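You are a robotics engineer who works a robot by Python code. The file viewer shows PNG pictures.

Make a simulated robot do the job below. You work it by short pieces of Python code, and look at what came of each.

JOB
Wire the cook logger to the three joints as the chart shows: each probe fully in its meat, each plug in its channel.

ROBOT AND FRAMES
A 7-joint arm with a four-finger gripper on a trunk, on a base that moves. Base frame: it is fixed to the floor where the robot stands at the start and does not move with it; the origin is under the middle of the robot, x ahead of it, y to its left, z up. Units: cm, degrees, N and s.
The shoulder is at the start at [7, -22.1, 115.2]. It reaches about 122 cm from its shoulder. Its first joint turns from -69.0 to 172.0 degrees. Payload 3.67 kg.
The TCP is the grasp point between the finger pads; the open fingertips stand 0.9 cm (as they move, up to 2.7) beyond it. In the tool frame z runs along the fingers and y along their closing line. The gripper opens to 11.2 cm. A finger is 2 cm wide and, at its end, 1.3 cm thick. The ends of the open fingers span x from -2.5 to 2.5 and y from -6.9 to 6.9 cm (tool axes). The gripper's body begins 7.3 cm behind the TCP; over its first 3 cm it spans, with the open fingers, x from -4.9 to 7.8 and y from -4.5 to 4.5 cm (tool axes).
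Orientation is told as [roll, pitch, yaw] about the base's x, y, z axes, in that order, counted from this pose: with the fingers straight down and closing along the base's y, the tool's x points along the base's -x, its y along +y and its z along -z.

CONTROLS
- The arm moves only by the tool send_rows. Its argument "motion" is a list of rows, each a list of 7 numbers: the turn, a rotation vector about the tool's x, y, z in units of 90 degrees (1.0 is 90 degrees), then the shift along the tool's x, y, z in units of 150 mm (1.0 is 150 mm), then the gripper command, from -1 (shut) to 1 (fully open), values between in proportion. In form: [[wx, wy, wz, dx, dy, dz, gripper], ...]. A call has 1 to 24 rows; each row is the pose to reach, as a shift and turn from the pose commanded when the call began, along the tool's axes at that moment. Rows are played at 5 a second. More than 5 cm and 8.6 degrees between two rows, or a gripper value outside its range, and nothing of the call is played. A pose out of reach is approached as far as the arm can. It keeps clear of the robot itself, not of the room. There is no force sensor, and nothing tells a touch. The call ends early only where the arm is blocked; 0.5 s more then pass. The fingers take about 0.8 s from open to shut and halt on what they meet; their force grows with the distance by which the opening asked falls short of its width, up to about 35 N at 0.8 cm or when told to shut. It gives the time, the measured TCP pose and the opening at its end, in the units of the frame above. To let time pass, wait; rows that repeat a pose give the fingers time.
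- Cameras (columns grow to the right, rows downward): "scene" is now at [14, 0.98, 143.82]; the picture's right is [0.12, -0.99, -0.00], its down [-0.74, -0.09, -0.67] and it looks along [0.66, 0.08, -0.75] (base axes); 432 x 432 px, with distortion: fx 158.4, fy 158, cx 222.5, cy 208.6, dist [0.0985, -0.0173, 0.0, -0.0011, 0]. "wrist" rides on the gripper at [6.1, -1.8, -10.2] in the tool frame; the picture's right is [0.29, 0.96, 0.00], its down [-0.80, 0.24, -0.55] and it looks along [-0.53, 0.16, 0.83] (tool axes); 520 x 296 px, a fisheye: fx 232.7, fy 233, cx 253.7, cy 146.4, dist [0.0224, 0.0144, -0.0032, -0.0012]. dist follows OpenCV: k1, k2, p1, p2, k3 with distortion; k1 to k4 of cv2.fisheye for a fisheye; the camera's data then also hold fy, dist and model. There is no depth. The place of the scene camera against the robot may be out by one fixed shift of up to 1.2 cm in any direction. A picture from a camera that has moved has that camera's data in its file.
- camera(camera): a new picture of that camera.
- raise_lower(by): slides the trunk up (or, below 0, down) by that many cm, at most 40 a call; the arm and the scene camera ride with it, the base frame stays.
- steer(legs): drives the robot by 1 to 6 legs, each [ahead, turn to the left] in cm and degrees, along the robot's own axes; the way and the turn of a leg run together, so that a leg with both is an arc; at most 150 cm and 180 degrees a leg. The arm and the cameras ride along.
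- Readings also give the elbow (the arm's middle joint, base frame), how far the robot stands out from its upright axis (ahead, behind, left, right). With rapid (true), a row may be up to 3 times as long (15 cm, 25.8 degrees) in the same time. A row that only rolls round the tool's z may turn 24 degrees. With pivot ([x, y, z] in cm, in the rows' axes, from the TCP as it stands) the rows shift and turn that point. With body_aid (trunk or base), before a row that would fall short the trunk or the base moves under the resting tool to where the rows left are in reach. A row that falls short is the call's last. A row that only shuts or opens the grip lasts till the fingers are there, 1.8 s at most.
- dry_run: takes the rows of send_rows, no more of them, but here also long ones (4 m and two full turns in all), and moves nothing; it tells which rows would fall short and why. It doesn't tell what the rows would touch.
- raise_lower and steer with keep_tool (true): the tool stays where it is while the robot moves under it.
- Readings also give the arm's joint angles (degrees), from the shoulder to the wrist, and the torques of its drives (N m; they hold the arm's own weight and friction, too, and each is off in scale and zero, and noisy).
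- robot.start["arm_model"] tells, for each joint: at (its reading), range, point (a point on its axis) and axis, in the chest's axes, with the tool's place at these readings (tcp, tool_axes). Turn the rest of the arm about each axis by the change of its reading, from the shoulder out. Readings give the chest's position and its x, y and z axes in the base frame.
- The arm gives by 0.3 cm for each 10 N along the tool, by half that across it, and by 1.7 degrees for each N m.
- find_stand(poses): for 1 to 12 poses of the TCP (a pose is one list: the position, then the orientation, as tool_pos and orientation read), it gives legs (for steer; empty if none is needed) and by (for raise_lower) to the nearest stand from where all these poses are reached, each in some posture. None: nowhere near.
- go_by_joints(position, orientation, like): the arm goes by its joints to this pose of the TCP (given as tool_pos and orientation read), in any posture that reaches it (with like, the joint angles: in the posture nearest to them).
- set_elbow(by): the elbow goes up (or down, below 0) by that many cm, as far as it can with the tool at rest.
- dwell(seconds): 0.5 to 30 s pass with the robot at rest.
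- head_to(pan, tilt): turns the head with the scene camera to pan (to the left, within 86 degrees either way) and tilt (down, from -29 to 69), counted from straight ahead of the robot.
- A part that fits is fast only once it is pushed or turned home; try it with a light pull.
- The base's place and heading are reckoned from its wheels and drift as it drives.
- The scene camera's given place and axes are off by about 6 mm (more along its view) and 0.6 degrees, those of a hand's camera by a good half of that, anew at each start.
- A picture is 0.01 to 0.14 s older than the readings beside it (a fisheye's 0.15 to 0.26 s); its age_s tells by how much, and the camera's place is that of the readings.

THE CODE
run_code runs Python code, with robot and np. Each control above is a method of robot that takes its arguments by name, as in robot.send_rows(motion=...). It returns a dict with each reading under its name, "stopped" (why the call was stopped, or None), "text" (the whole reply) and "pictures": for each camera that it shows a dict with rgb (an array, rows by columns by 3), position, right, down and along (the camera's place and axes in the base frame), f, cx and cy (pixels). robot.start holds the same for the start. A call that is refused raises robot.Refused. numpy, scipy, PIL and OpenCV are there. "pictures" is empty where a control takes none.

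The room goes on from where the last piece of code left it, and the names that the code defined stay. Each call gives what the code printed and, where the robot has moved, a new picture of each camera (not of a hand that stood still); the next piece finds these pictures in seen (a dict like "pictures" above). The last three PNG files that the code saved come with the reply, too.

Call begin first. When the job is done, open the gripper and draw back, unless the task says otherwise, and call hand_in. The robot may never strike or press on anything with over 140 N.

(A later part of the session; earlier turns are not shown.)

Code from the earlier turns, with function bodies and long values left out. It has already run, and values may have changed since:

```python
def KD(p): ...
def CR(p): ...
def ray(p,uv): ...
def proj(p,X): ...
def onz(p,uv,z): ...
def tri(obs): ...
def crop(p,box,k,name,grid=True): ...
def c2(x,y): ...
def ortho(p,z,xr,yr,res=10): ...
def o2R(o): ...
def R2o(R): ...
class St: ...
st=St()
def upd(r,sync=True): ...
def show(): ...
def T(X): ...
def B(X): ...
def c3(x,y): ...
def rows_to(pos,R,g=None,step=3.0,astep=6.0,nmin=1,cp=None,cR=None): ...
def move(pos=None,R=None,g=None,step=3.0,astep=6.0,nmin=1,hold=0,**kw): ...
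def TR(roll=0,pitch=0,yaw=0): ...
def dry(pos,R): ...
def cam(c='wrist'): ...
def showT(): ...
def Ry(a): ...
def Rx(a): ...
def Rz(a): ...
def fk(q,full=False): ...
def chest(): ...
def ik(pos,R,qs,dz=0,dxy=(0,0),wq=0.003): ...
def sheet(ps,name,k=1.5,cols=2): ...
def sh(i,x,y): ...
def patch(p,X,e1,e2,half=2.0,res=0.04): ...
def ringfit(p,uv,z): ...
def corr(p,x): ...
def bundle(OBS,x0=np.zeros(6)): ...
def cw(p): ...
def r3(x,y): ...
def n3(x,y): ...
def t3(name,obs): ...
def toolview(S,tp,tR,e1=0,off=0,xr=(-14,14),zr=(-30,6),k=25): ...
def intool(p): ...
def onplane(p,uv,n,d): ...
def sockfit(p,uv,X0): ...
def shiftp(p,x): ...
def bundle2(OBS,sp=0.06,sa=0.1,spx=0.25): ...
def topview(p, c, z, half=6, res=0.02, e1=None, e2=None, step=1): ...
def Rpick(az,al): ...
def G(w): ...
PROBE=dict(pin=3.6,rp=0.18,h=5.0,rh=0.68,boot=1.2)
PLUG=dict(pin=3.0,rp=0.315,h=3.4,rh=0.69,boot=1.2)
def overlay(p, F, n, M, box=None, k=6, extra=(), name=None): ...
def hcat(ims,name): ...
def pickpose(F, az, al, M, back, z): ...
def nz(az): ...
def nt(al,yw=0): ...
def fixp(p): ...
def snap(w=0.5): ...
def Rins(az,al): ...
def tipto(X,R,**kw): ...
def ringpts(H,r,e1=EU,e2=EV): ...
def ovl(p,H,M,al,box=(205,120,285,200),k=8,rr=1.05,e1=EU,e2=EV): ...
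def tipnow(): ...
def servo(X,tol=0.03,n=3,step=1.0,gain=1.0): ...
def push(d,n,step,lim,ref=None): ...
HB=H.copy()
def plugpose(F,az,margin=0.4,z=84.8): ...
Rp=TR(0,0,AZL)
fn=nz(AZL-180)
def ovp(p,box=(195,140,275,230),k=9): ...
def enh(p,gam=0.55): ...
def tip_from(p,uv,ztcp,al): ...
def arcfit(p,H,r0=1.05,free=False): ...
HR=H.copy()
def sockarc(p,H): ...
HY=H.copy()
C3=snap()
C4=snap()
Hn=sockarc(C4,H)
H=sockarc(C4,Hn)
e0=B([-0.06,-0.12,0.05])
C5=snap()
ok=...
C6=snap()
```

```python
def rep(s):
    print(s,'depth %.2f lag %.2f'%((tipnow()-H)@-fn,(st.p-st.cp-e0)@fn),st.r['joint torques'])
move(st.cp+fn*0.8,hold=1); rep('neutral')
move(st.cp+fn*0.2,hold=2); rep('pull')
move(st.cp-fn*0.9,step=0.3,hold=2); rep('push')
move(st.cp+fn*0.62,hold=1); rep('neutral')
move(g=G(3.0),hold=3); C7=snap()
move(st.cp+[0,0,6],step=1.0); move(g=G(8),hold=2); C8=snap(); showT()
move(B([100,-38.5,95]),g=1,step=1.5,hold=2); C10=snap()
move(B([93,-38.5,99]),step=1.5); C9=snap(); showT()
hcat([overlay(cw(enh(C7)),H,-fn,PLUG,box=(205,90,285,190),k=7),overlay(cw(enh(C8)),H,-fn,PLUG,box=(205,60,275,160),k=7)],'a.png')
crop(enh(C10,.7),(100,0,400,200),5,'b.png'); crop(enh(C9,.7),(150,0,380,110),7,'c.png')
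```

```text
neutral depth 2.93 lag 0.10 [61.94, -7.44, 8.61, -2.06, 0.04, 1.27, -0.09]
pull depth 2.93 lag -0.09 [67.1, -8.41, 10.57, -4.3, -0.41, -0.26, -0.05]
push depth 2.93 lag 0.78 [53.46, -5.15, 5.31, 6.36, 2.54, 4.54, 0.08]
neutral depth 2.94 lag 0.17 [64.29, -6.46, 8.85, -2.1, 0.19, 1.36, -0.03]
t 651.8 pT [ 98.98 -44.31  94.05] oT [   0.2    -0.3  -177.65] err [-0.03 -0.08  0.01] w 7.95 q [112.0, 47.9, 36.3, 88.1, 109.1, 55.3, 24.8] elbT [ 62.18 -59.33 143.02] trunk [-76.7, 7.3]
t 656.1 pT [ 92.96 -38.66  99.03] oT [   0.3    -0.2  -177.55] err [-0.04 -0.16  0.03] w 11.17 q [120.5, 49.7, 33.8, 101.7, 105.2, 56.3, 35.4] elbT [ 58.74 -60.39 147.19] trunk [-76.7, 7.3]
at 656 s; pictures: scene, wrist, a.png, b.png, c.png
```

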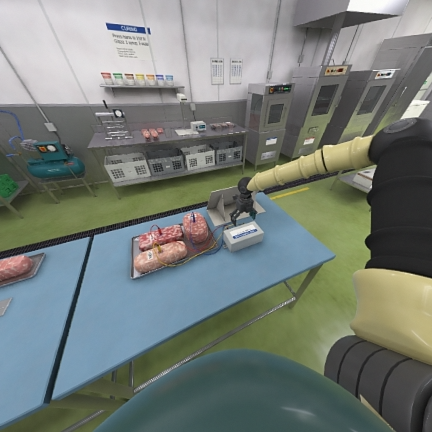

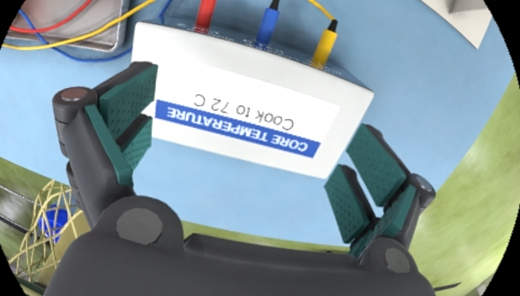

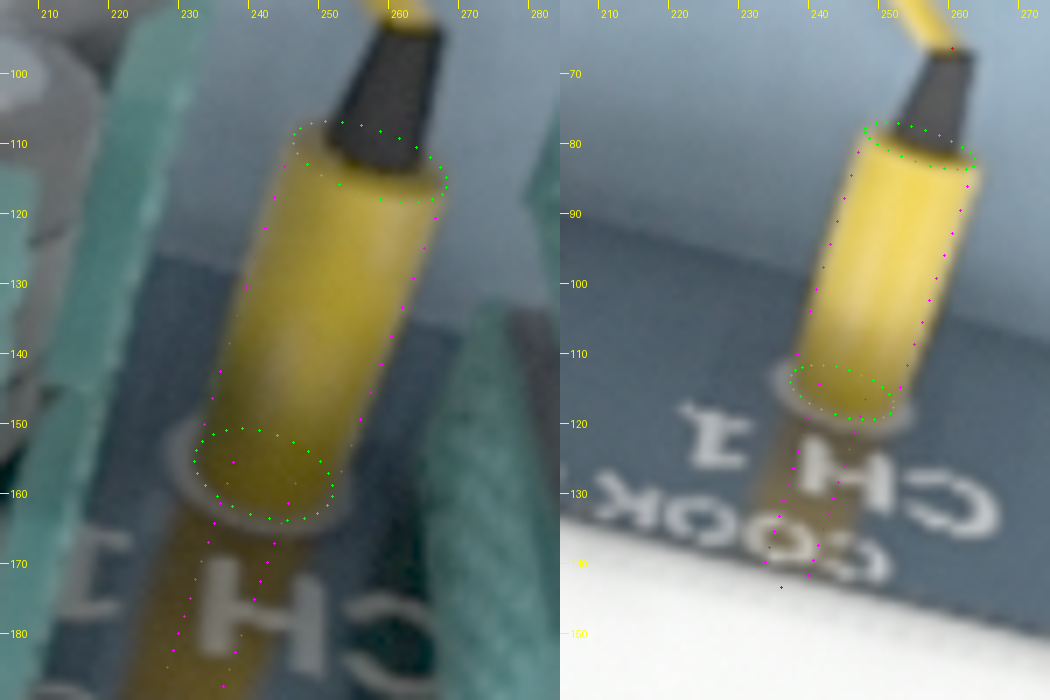

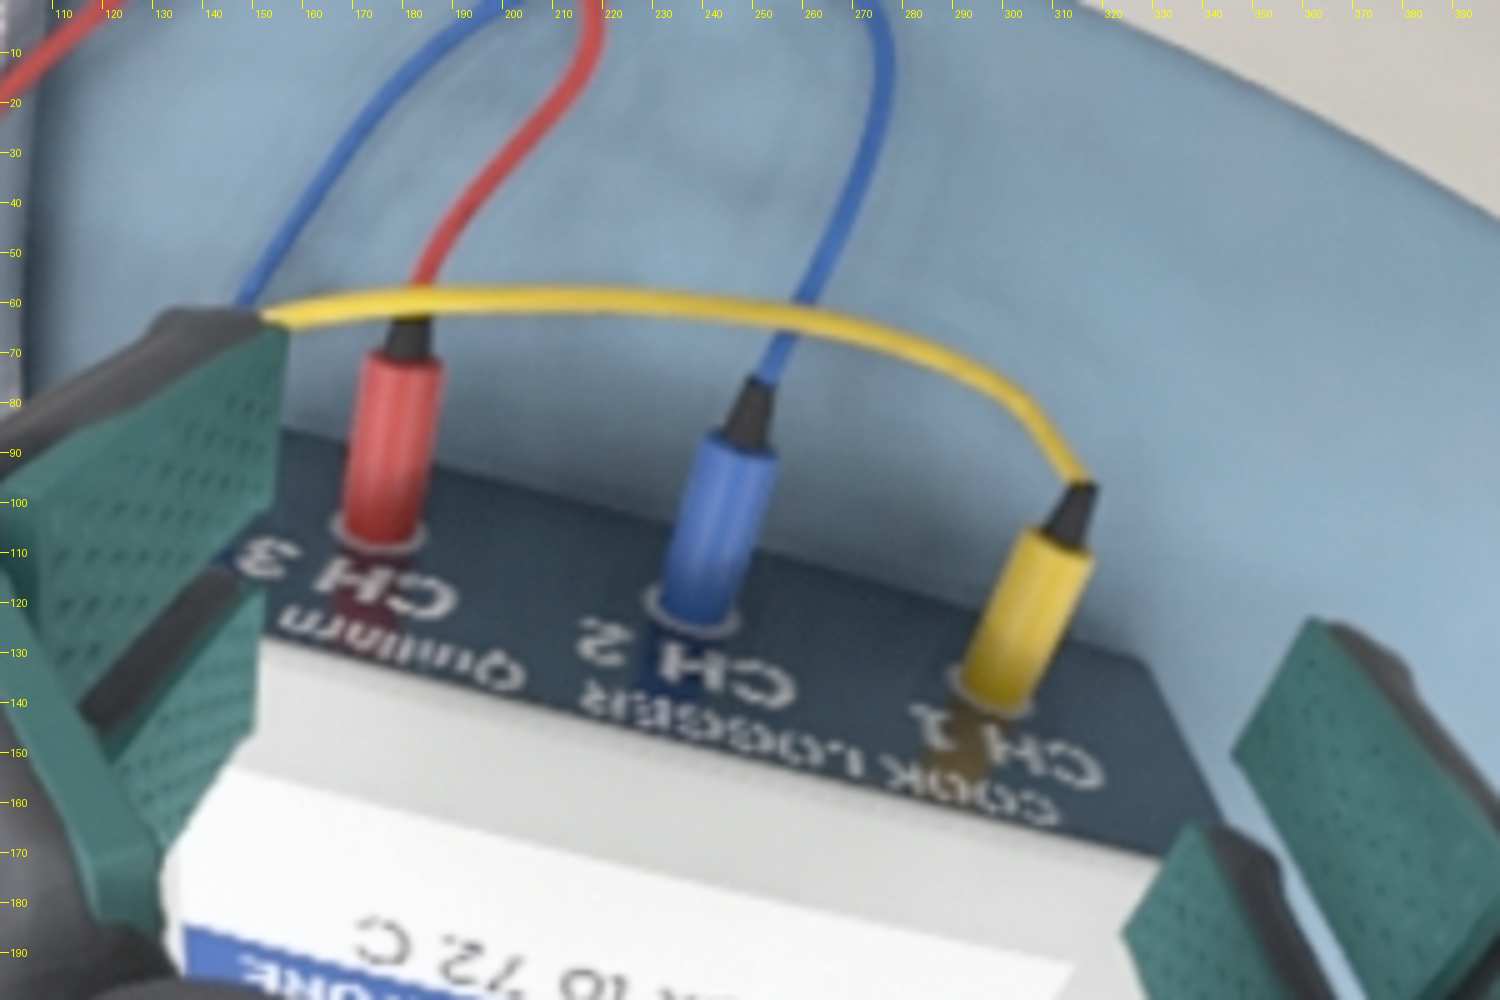

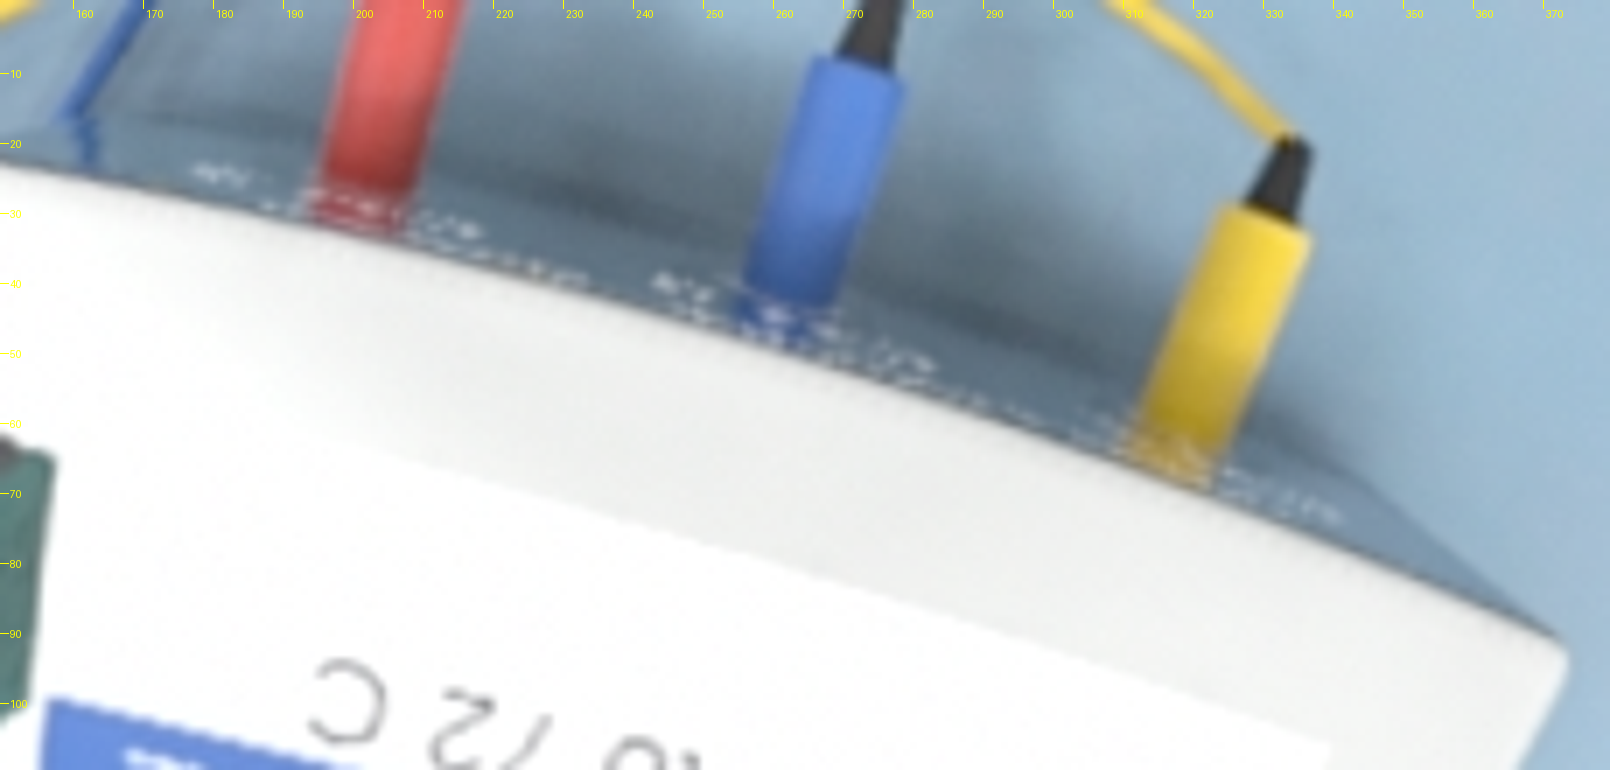

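```python
move(B([84,-32,112]),g=1)
move(B([80,-18,112]),TR(0,0,-90),astep=8)
move(B([82,-5,110]),TR(0,-10,-10),astep=8)
move(B([88,-10,105]),TR(0,-12,0)); F1=snap(); showT()
move(B([86,8,103]),TR(0,-5,0)); F2=snap(); showT()
def ov(p,H,k=8):
    return overlay(cw(p),H,[0,0,-1],PROBE,box=tuple(proj(cw(p),H)+[-30,-55])+tuple(proj(cw(p),H)+[30,25]),k=10,extra=[ringpts(H,1.05)])
hcat([ov(F1,HB+B([-0.15,0.05,0])),ov(F2,HR),ov(F2,HY+B([0.12,0,0]))],'a.png')
sheet([F1,F2],'b.png')
```

```text
t 664.9 pT [ 87.94 -10.1  104.84] oT [ -0.3  -11.7   -0.15] err [-0.06 -0.1  -0.16] w 11.17 q [117.2, 34.1, 50.4, 117.9, 87.3, 57.4, -99.7] elbT [ 68.06 -48.84 150.19] trunk [-76.7, 7.3]
t 667.3 pT [ 85.88   7.88 102.95] oT [-0.3  -4.9  -0.15] err [-0.12 -0.12 -0.05] w 11.17 q [110.6, 15.7, 58.1, 107.9, 97.3, 60.0, -93.9] elbT [ 75.34 -33.04 148.18] trunk [-76.7, 7.3]
at 667 s; pictures: scene, wrist, a.png, b.png
```

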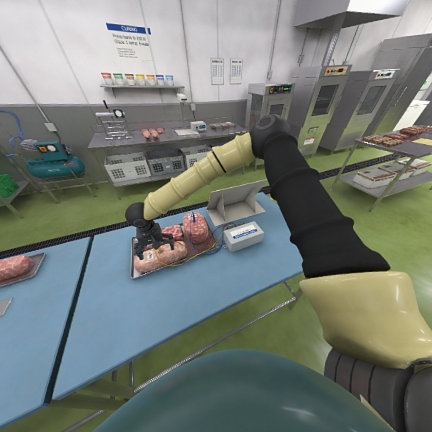

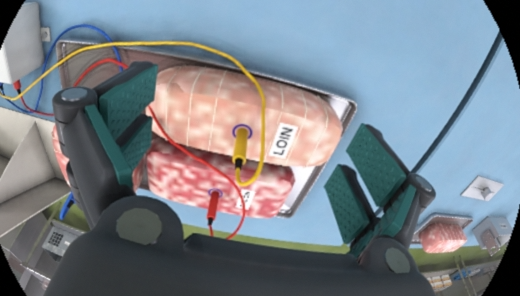

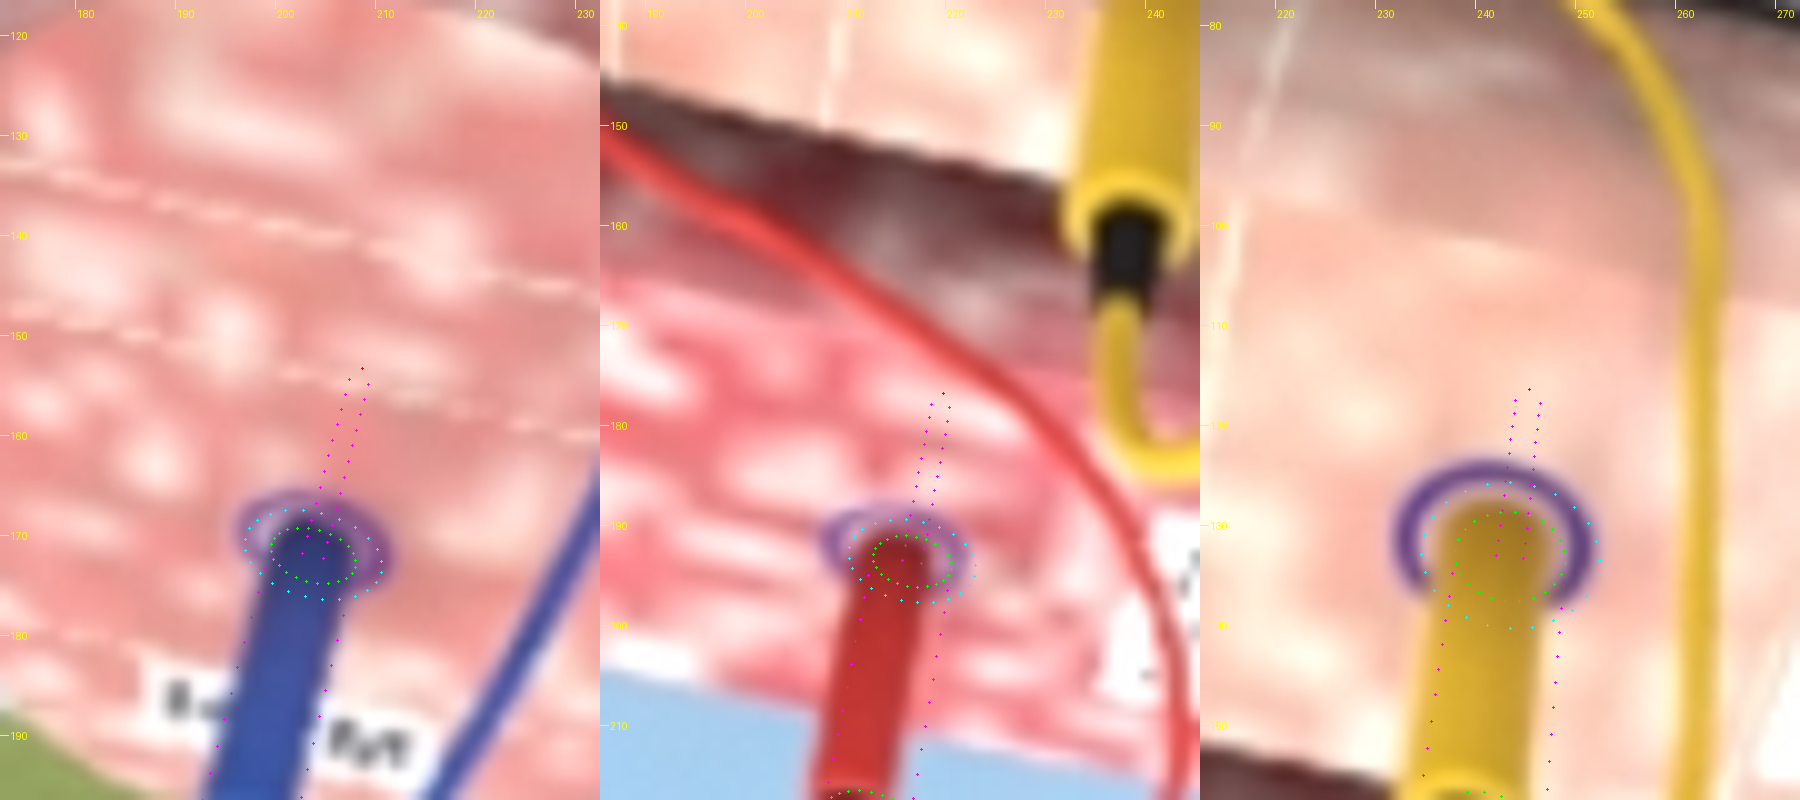

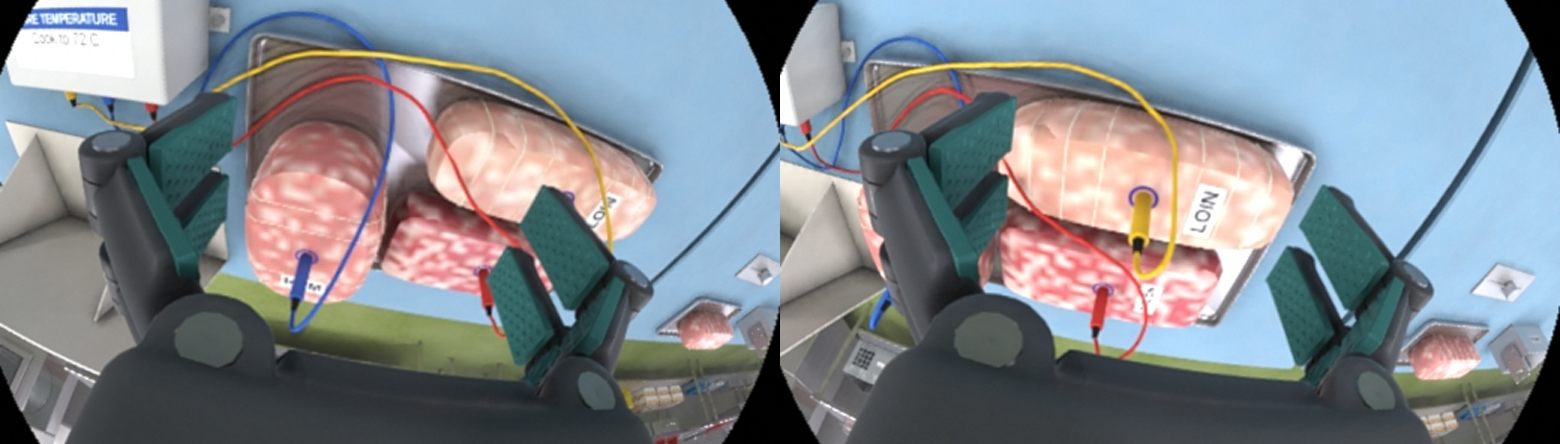

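```python
showT()
r=move(B([80,4,116]),TR(0,0,0),g=1)
showT()
r=move(B([68,-35,120]))
showT()
robot.dwell(seconds=2)
S=cam('scene')
crop(S,(110,180,290,320),8,'a.png')
```

```text
t 667.3 pT [ 85.88   7.88 102.95] oT [-0.3  -4.9  -0.15] err [-0.12 -0.12 -0.05] w 11.17 q [110.6, 15.7, 58.1, 107.9, 97.3, 60.0, -93.9] elbT [ 75.34 -33.04 148.18] trunk [-76.7, 7.3]
t 668.8 pT [ 79.95   3.84 115.85] oT [-0.1   0.2  -0.05] err [-0.05 -0.16 -0.15] w 11.17 q [119.6, 23.8, 64.5, 115.8, 110.3, 68.3, -98.1] elbT [ 70.17 -40.17 154.81] trunk [-76.7, 7.3]
t 672.2 pT [ 68.07 -34.95 120.08] oT [-0.1   0.2   0.05] err [0.07 0.05 0.08] w 11.17 q [138.1, 78.1, 53.1, 136.3, 103.7, 90.9, -124.8] elbT [ 37.67 -72.41 140.36] trunk [-76.7, 7.3]
at 674 s; pictures: scene, wrist, a.png
```

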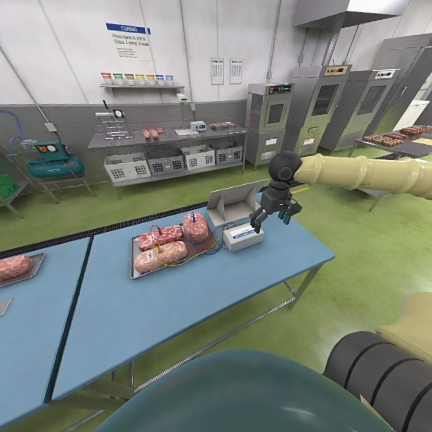

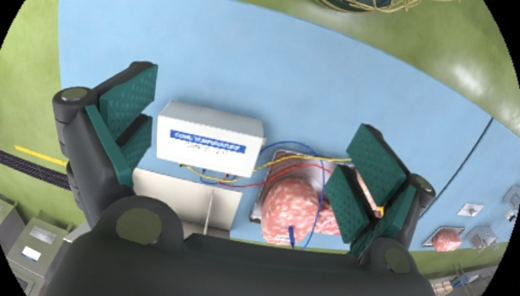

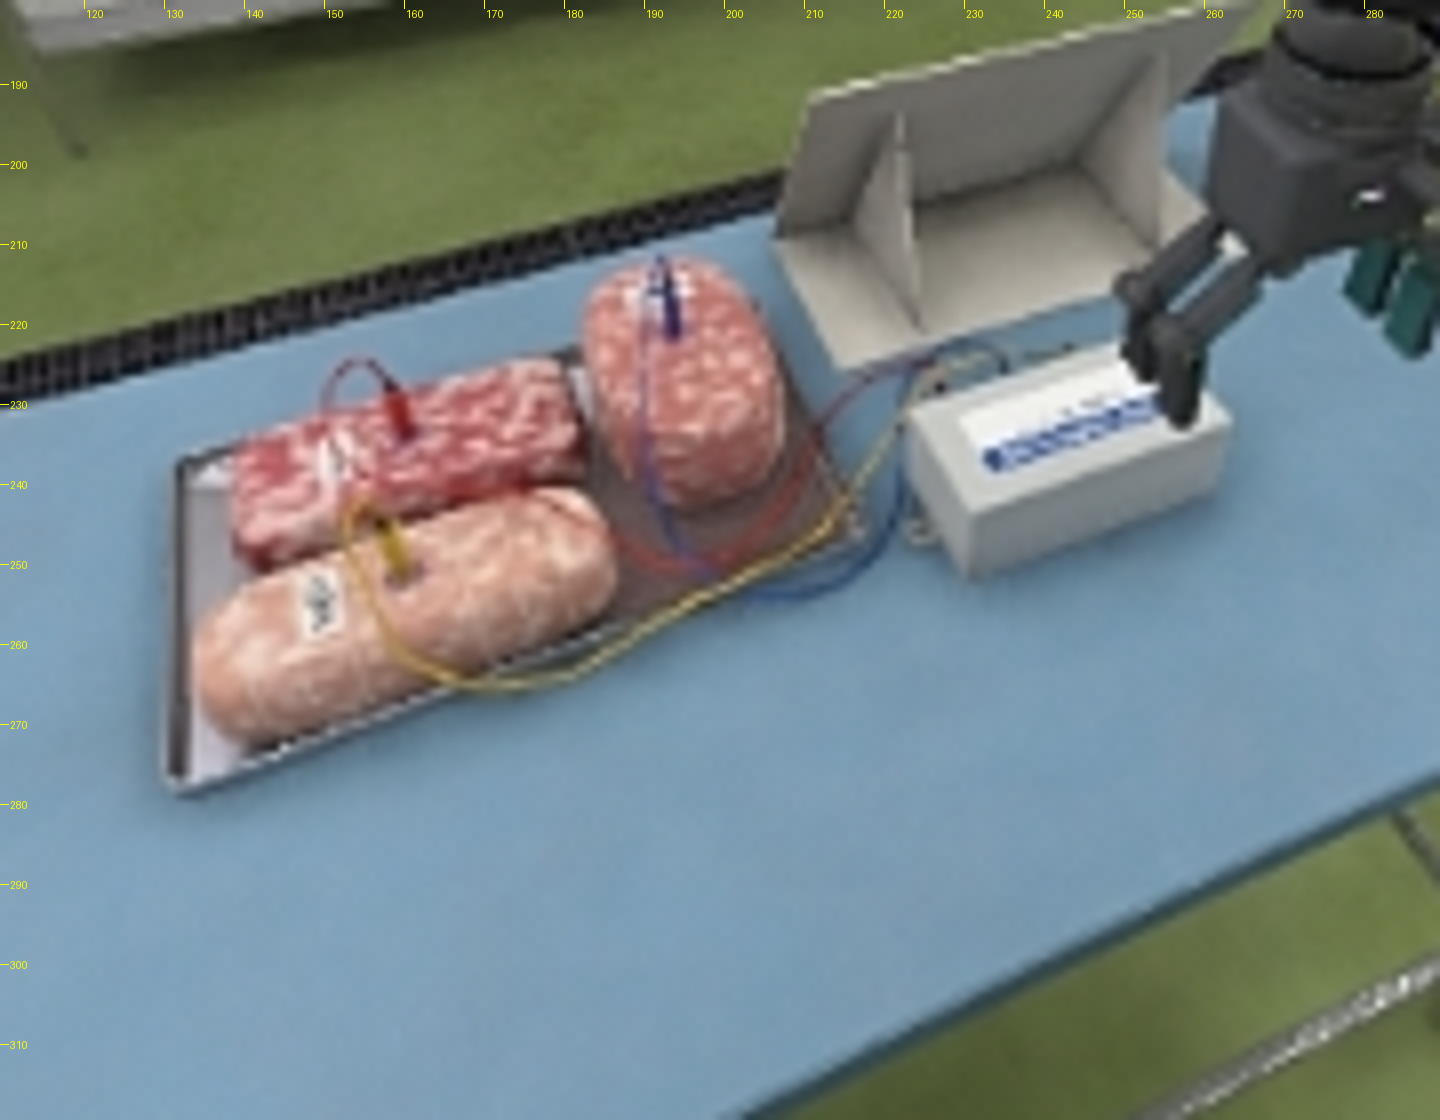

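Request:
hand_in()

```text
Handed in.
```

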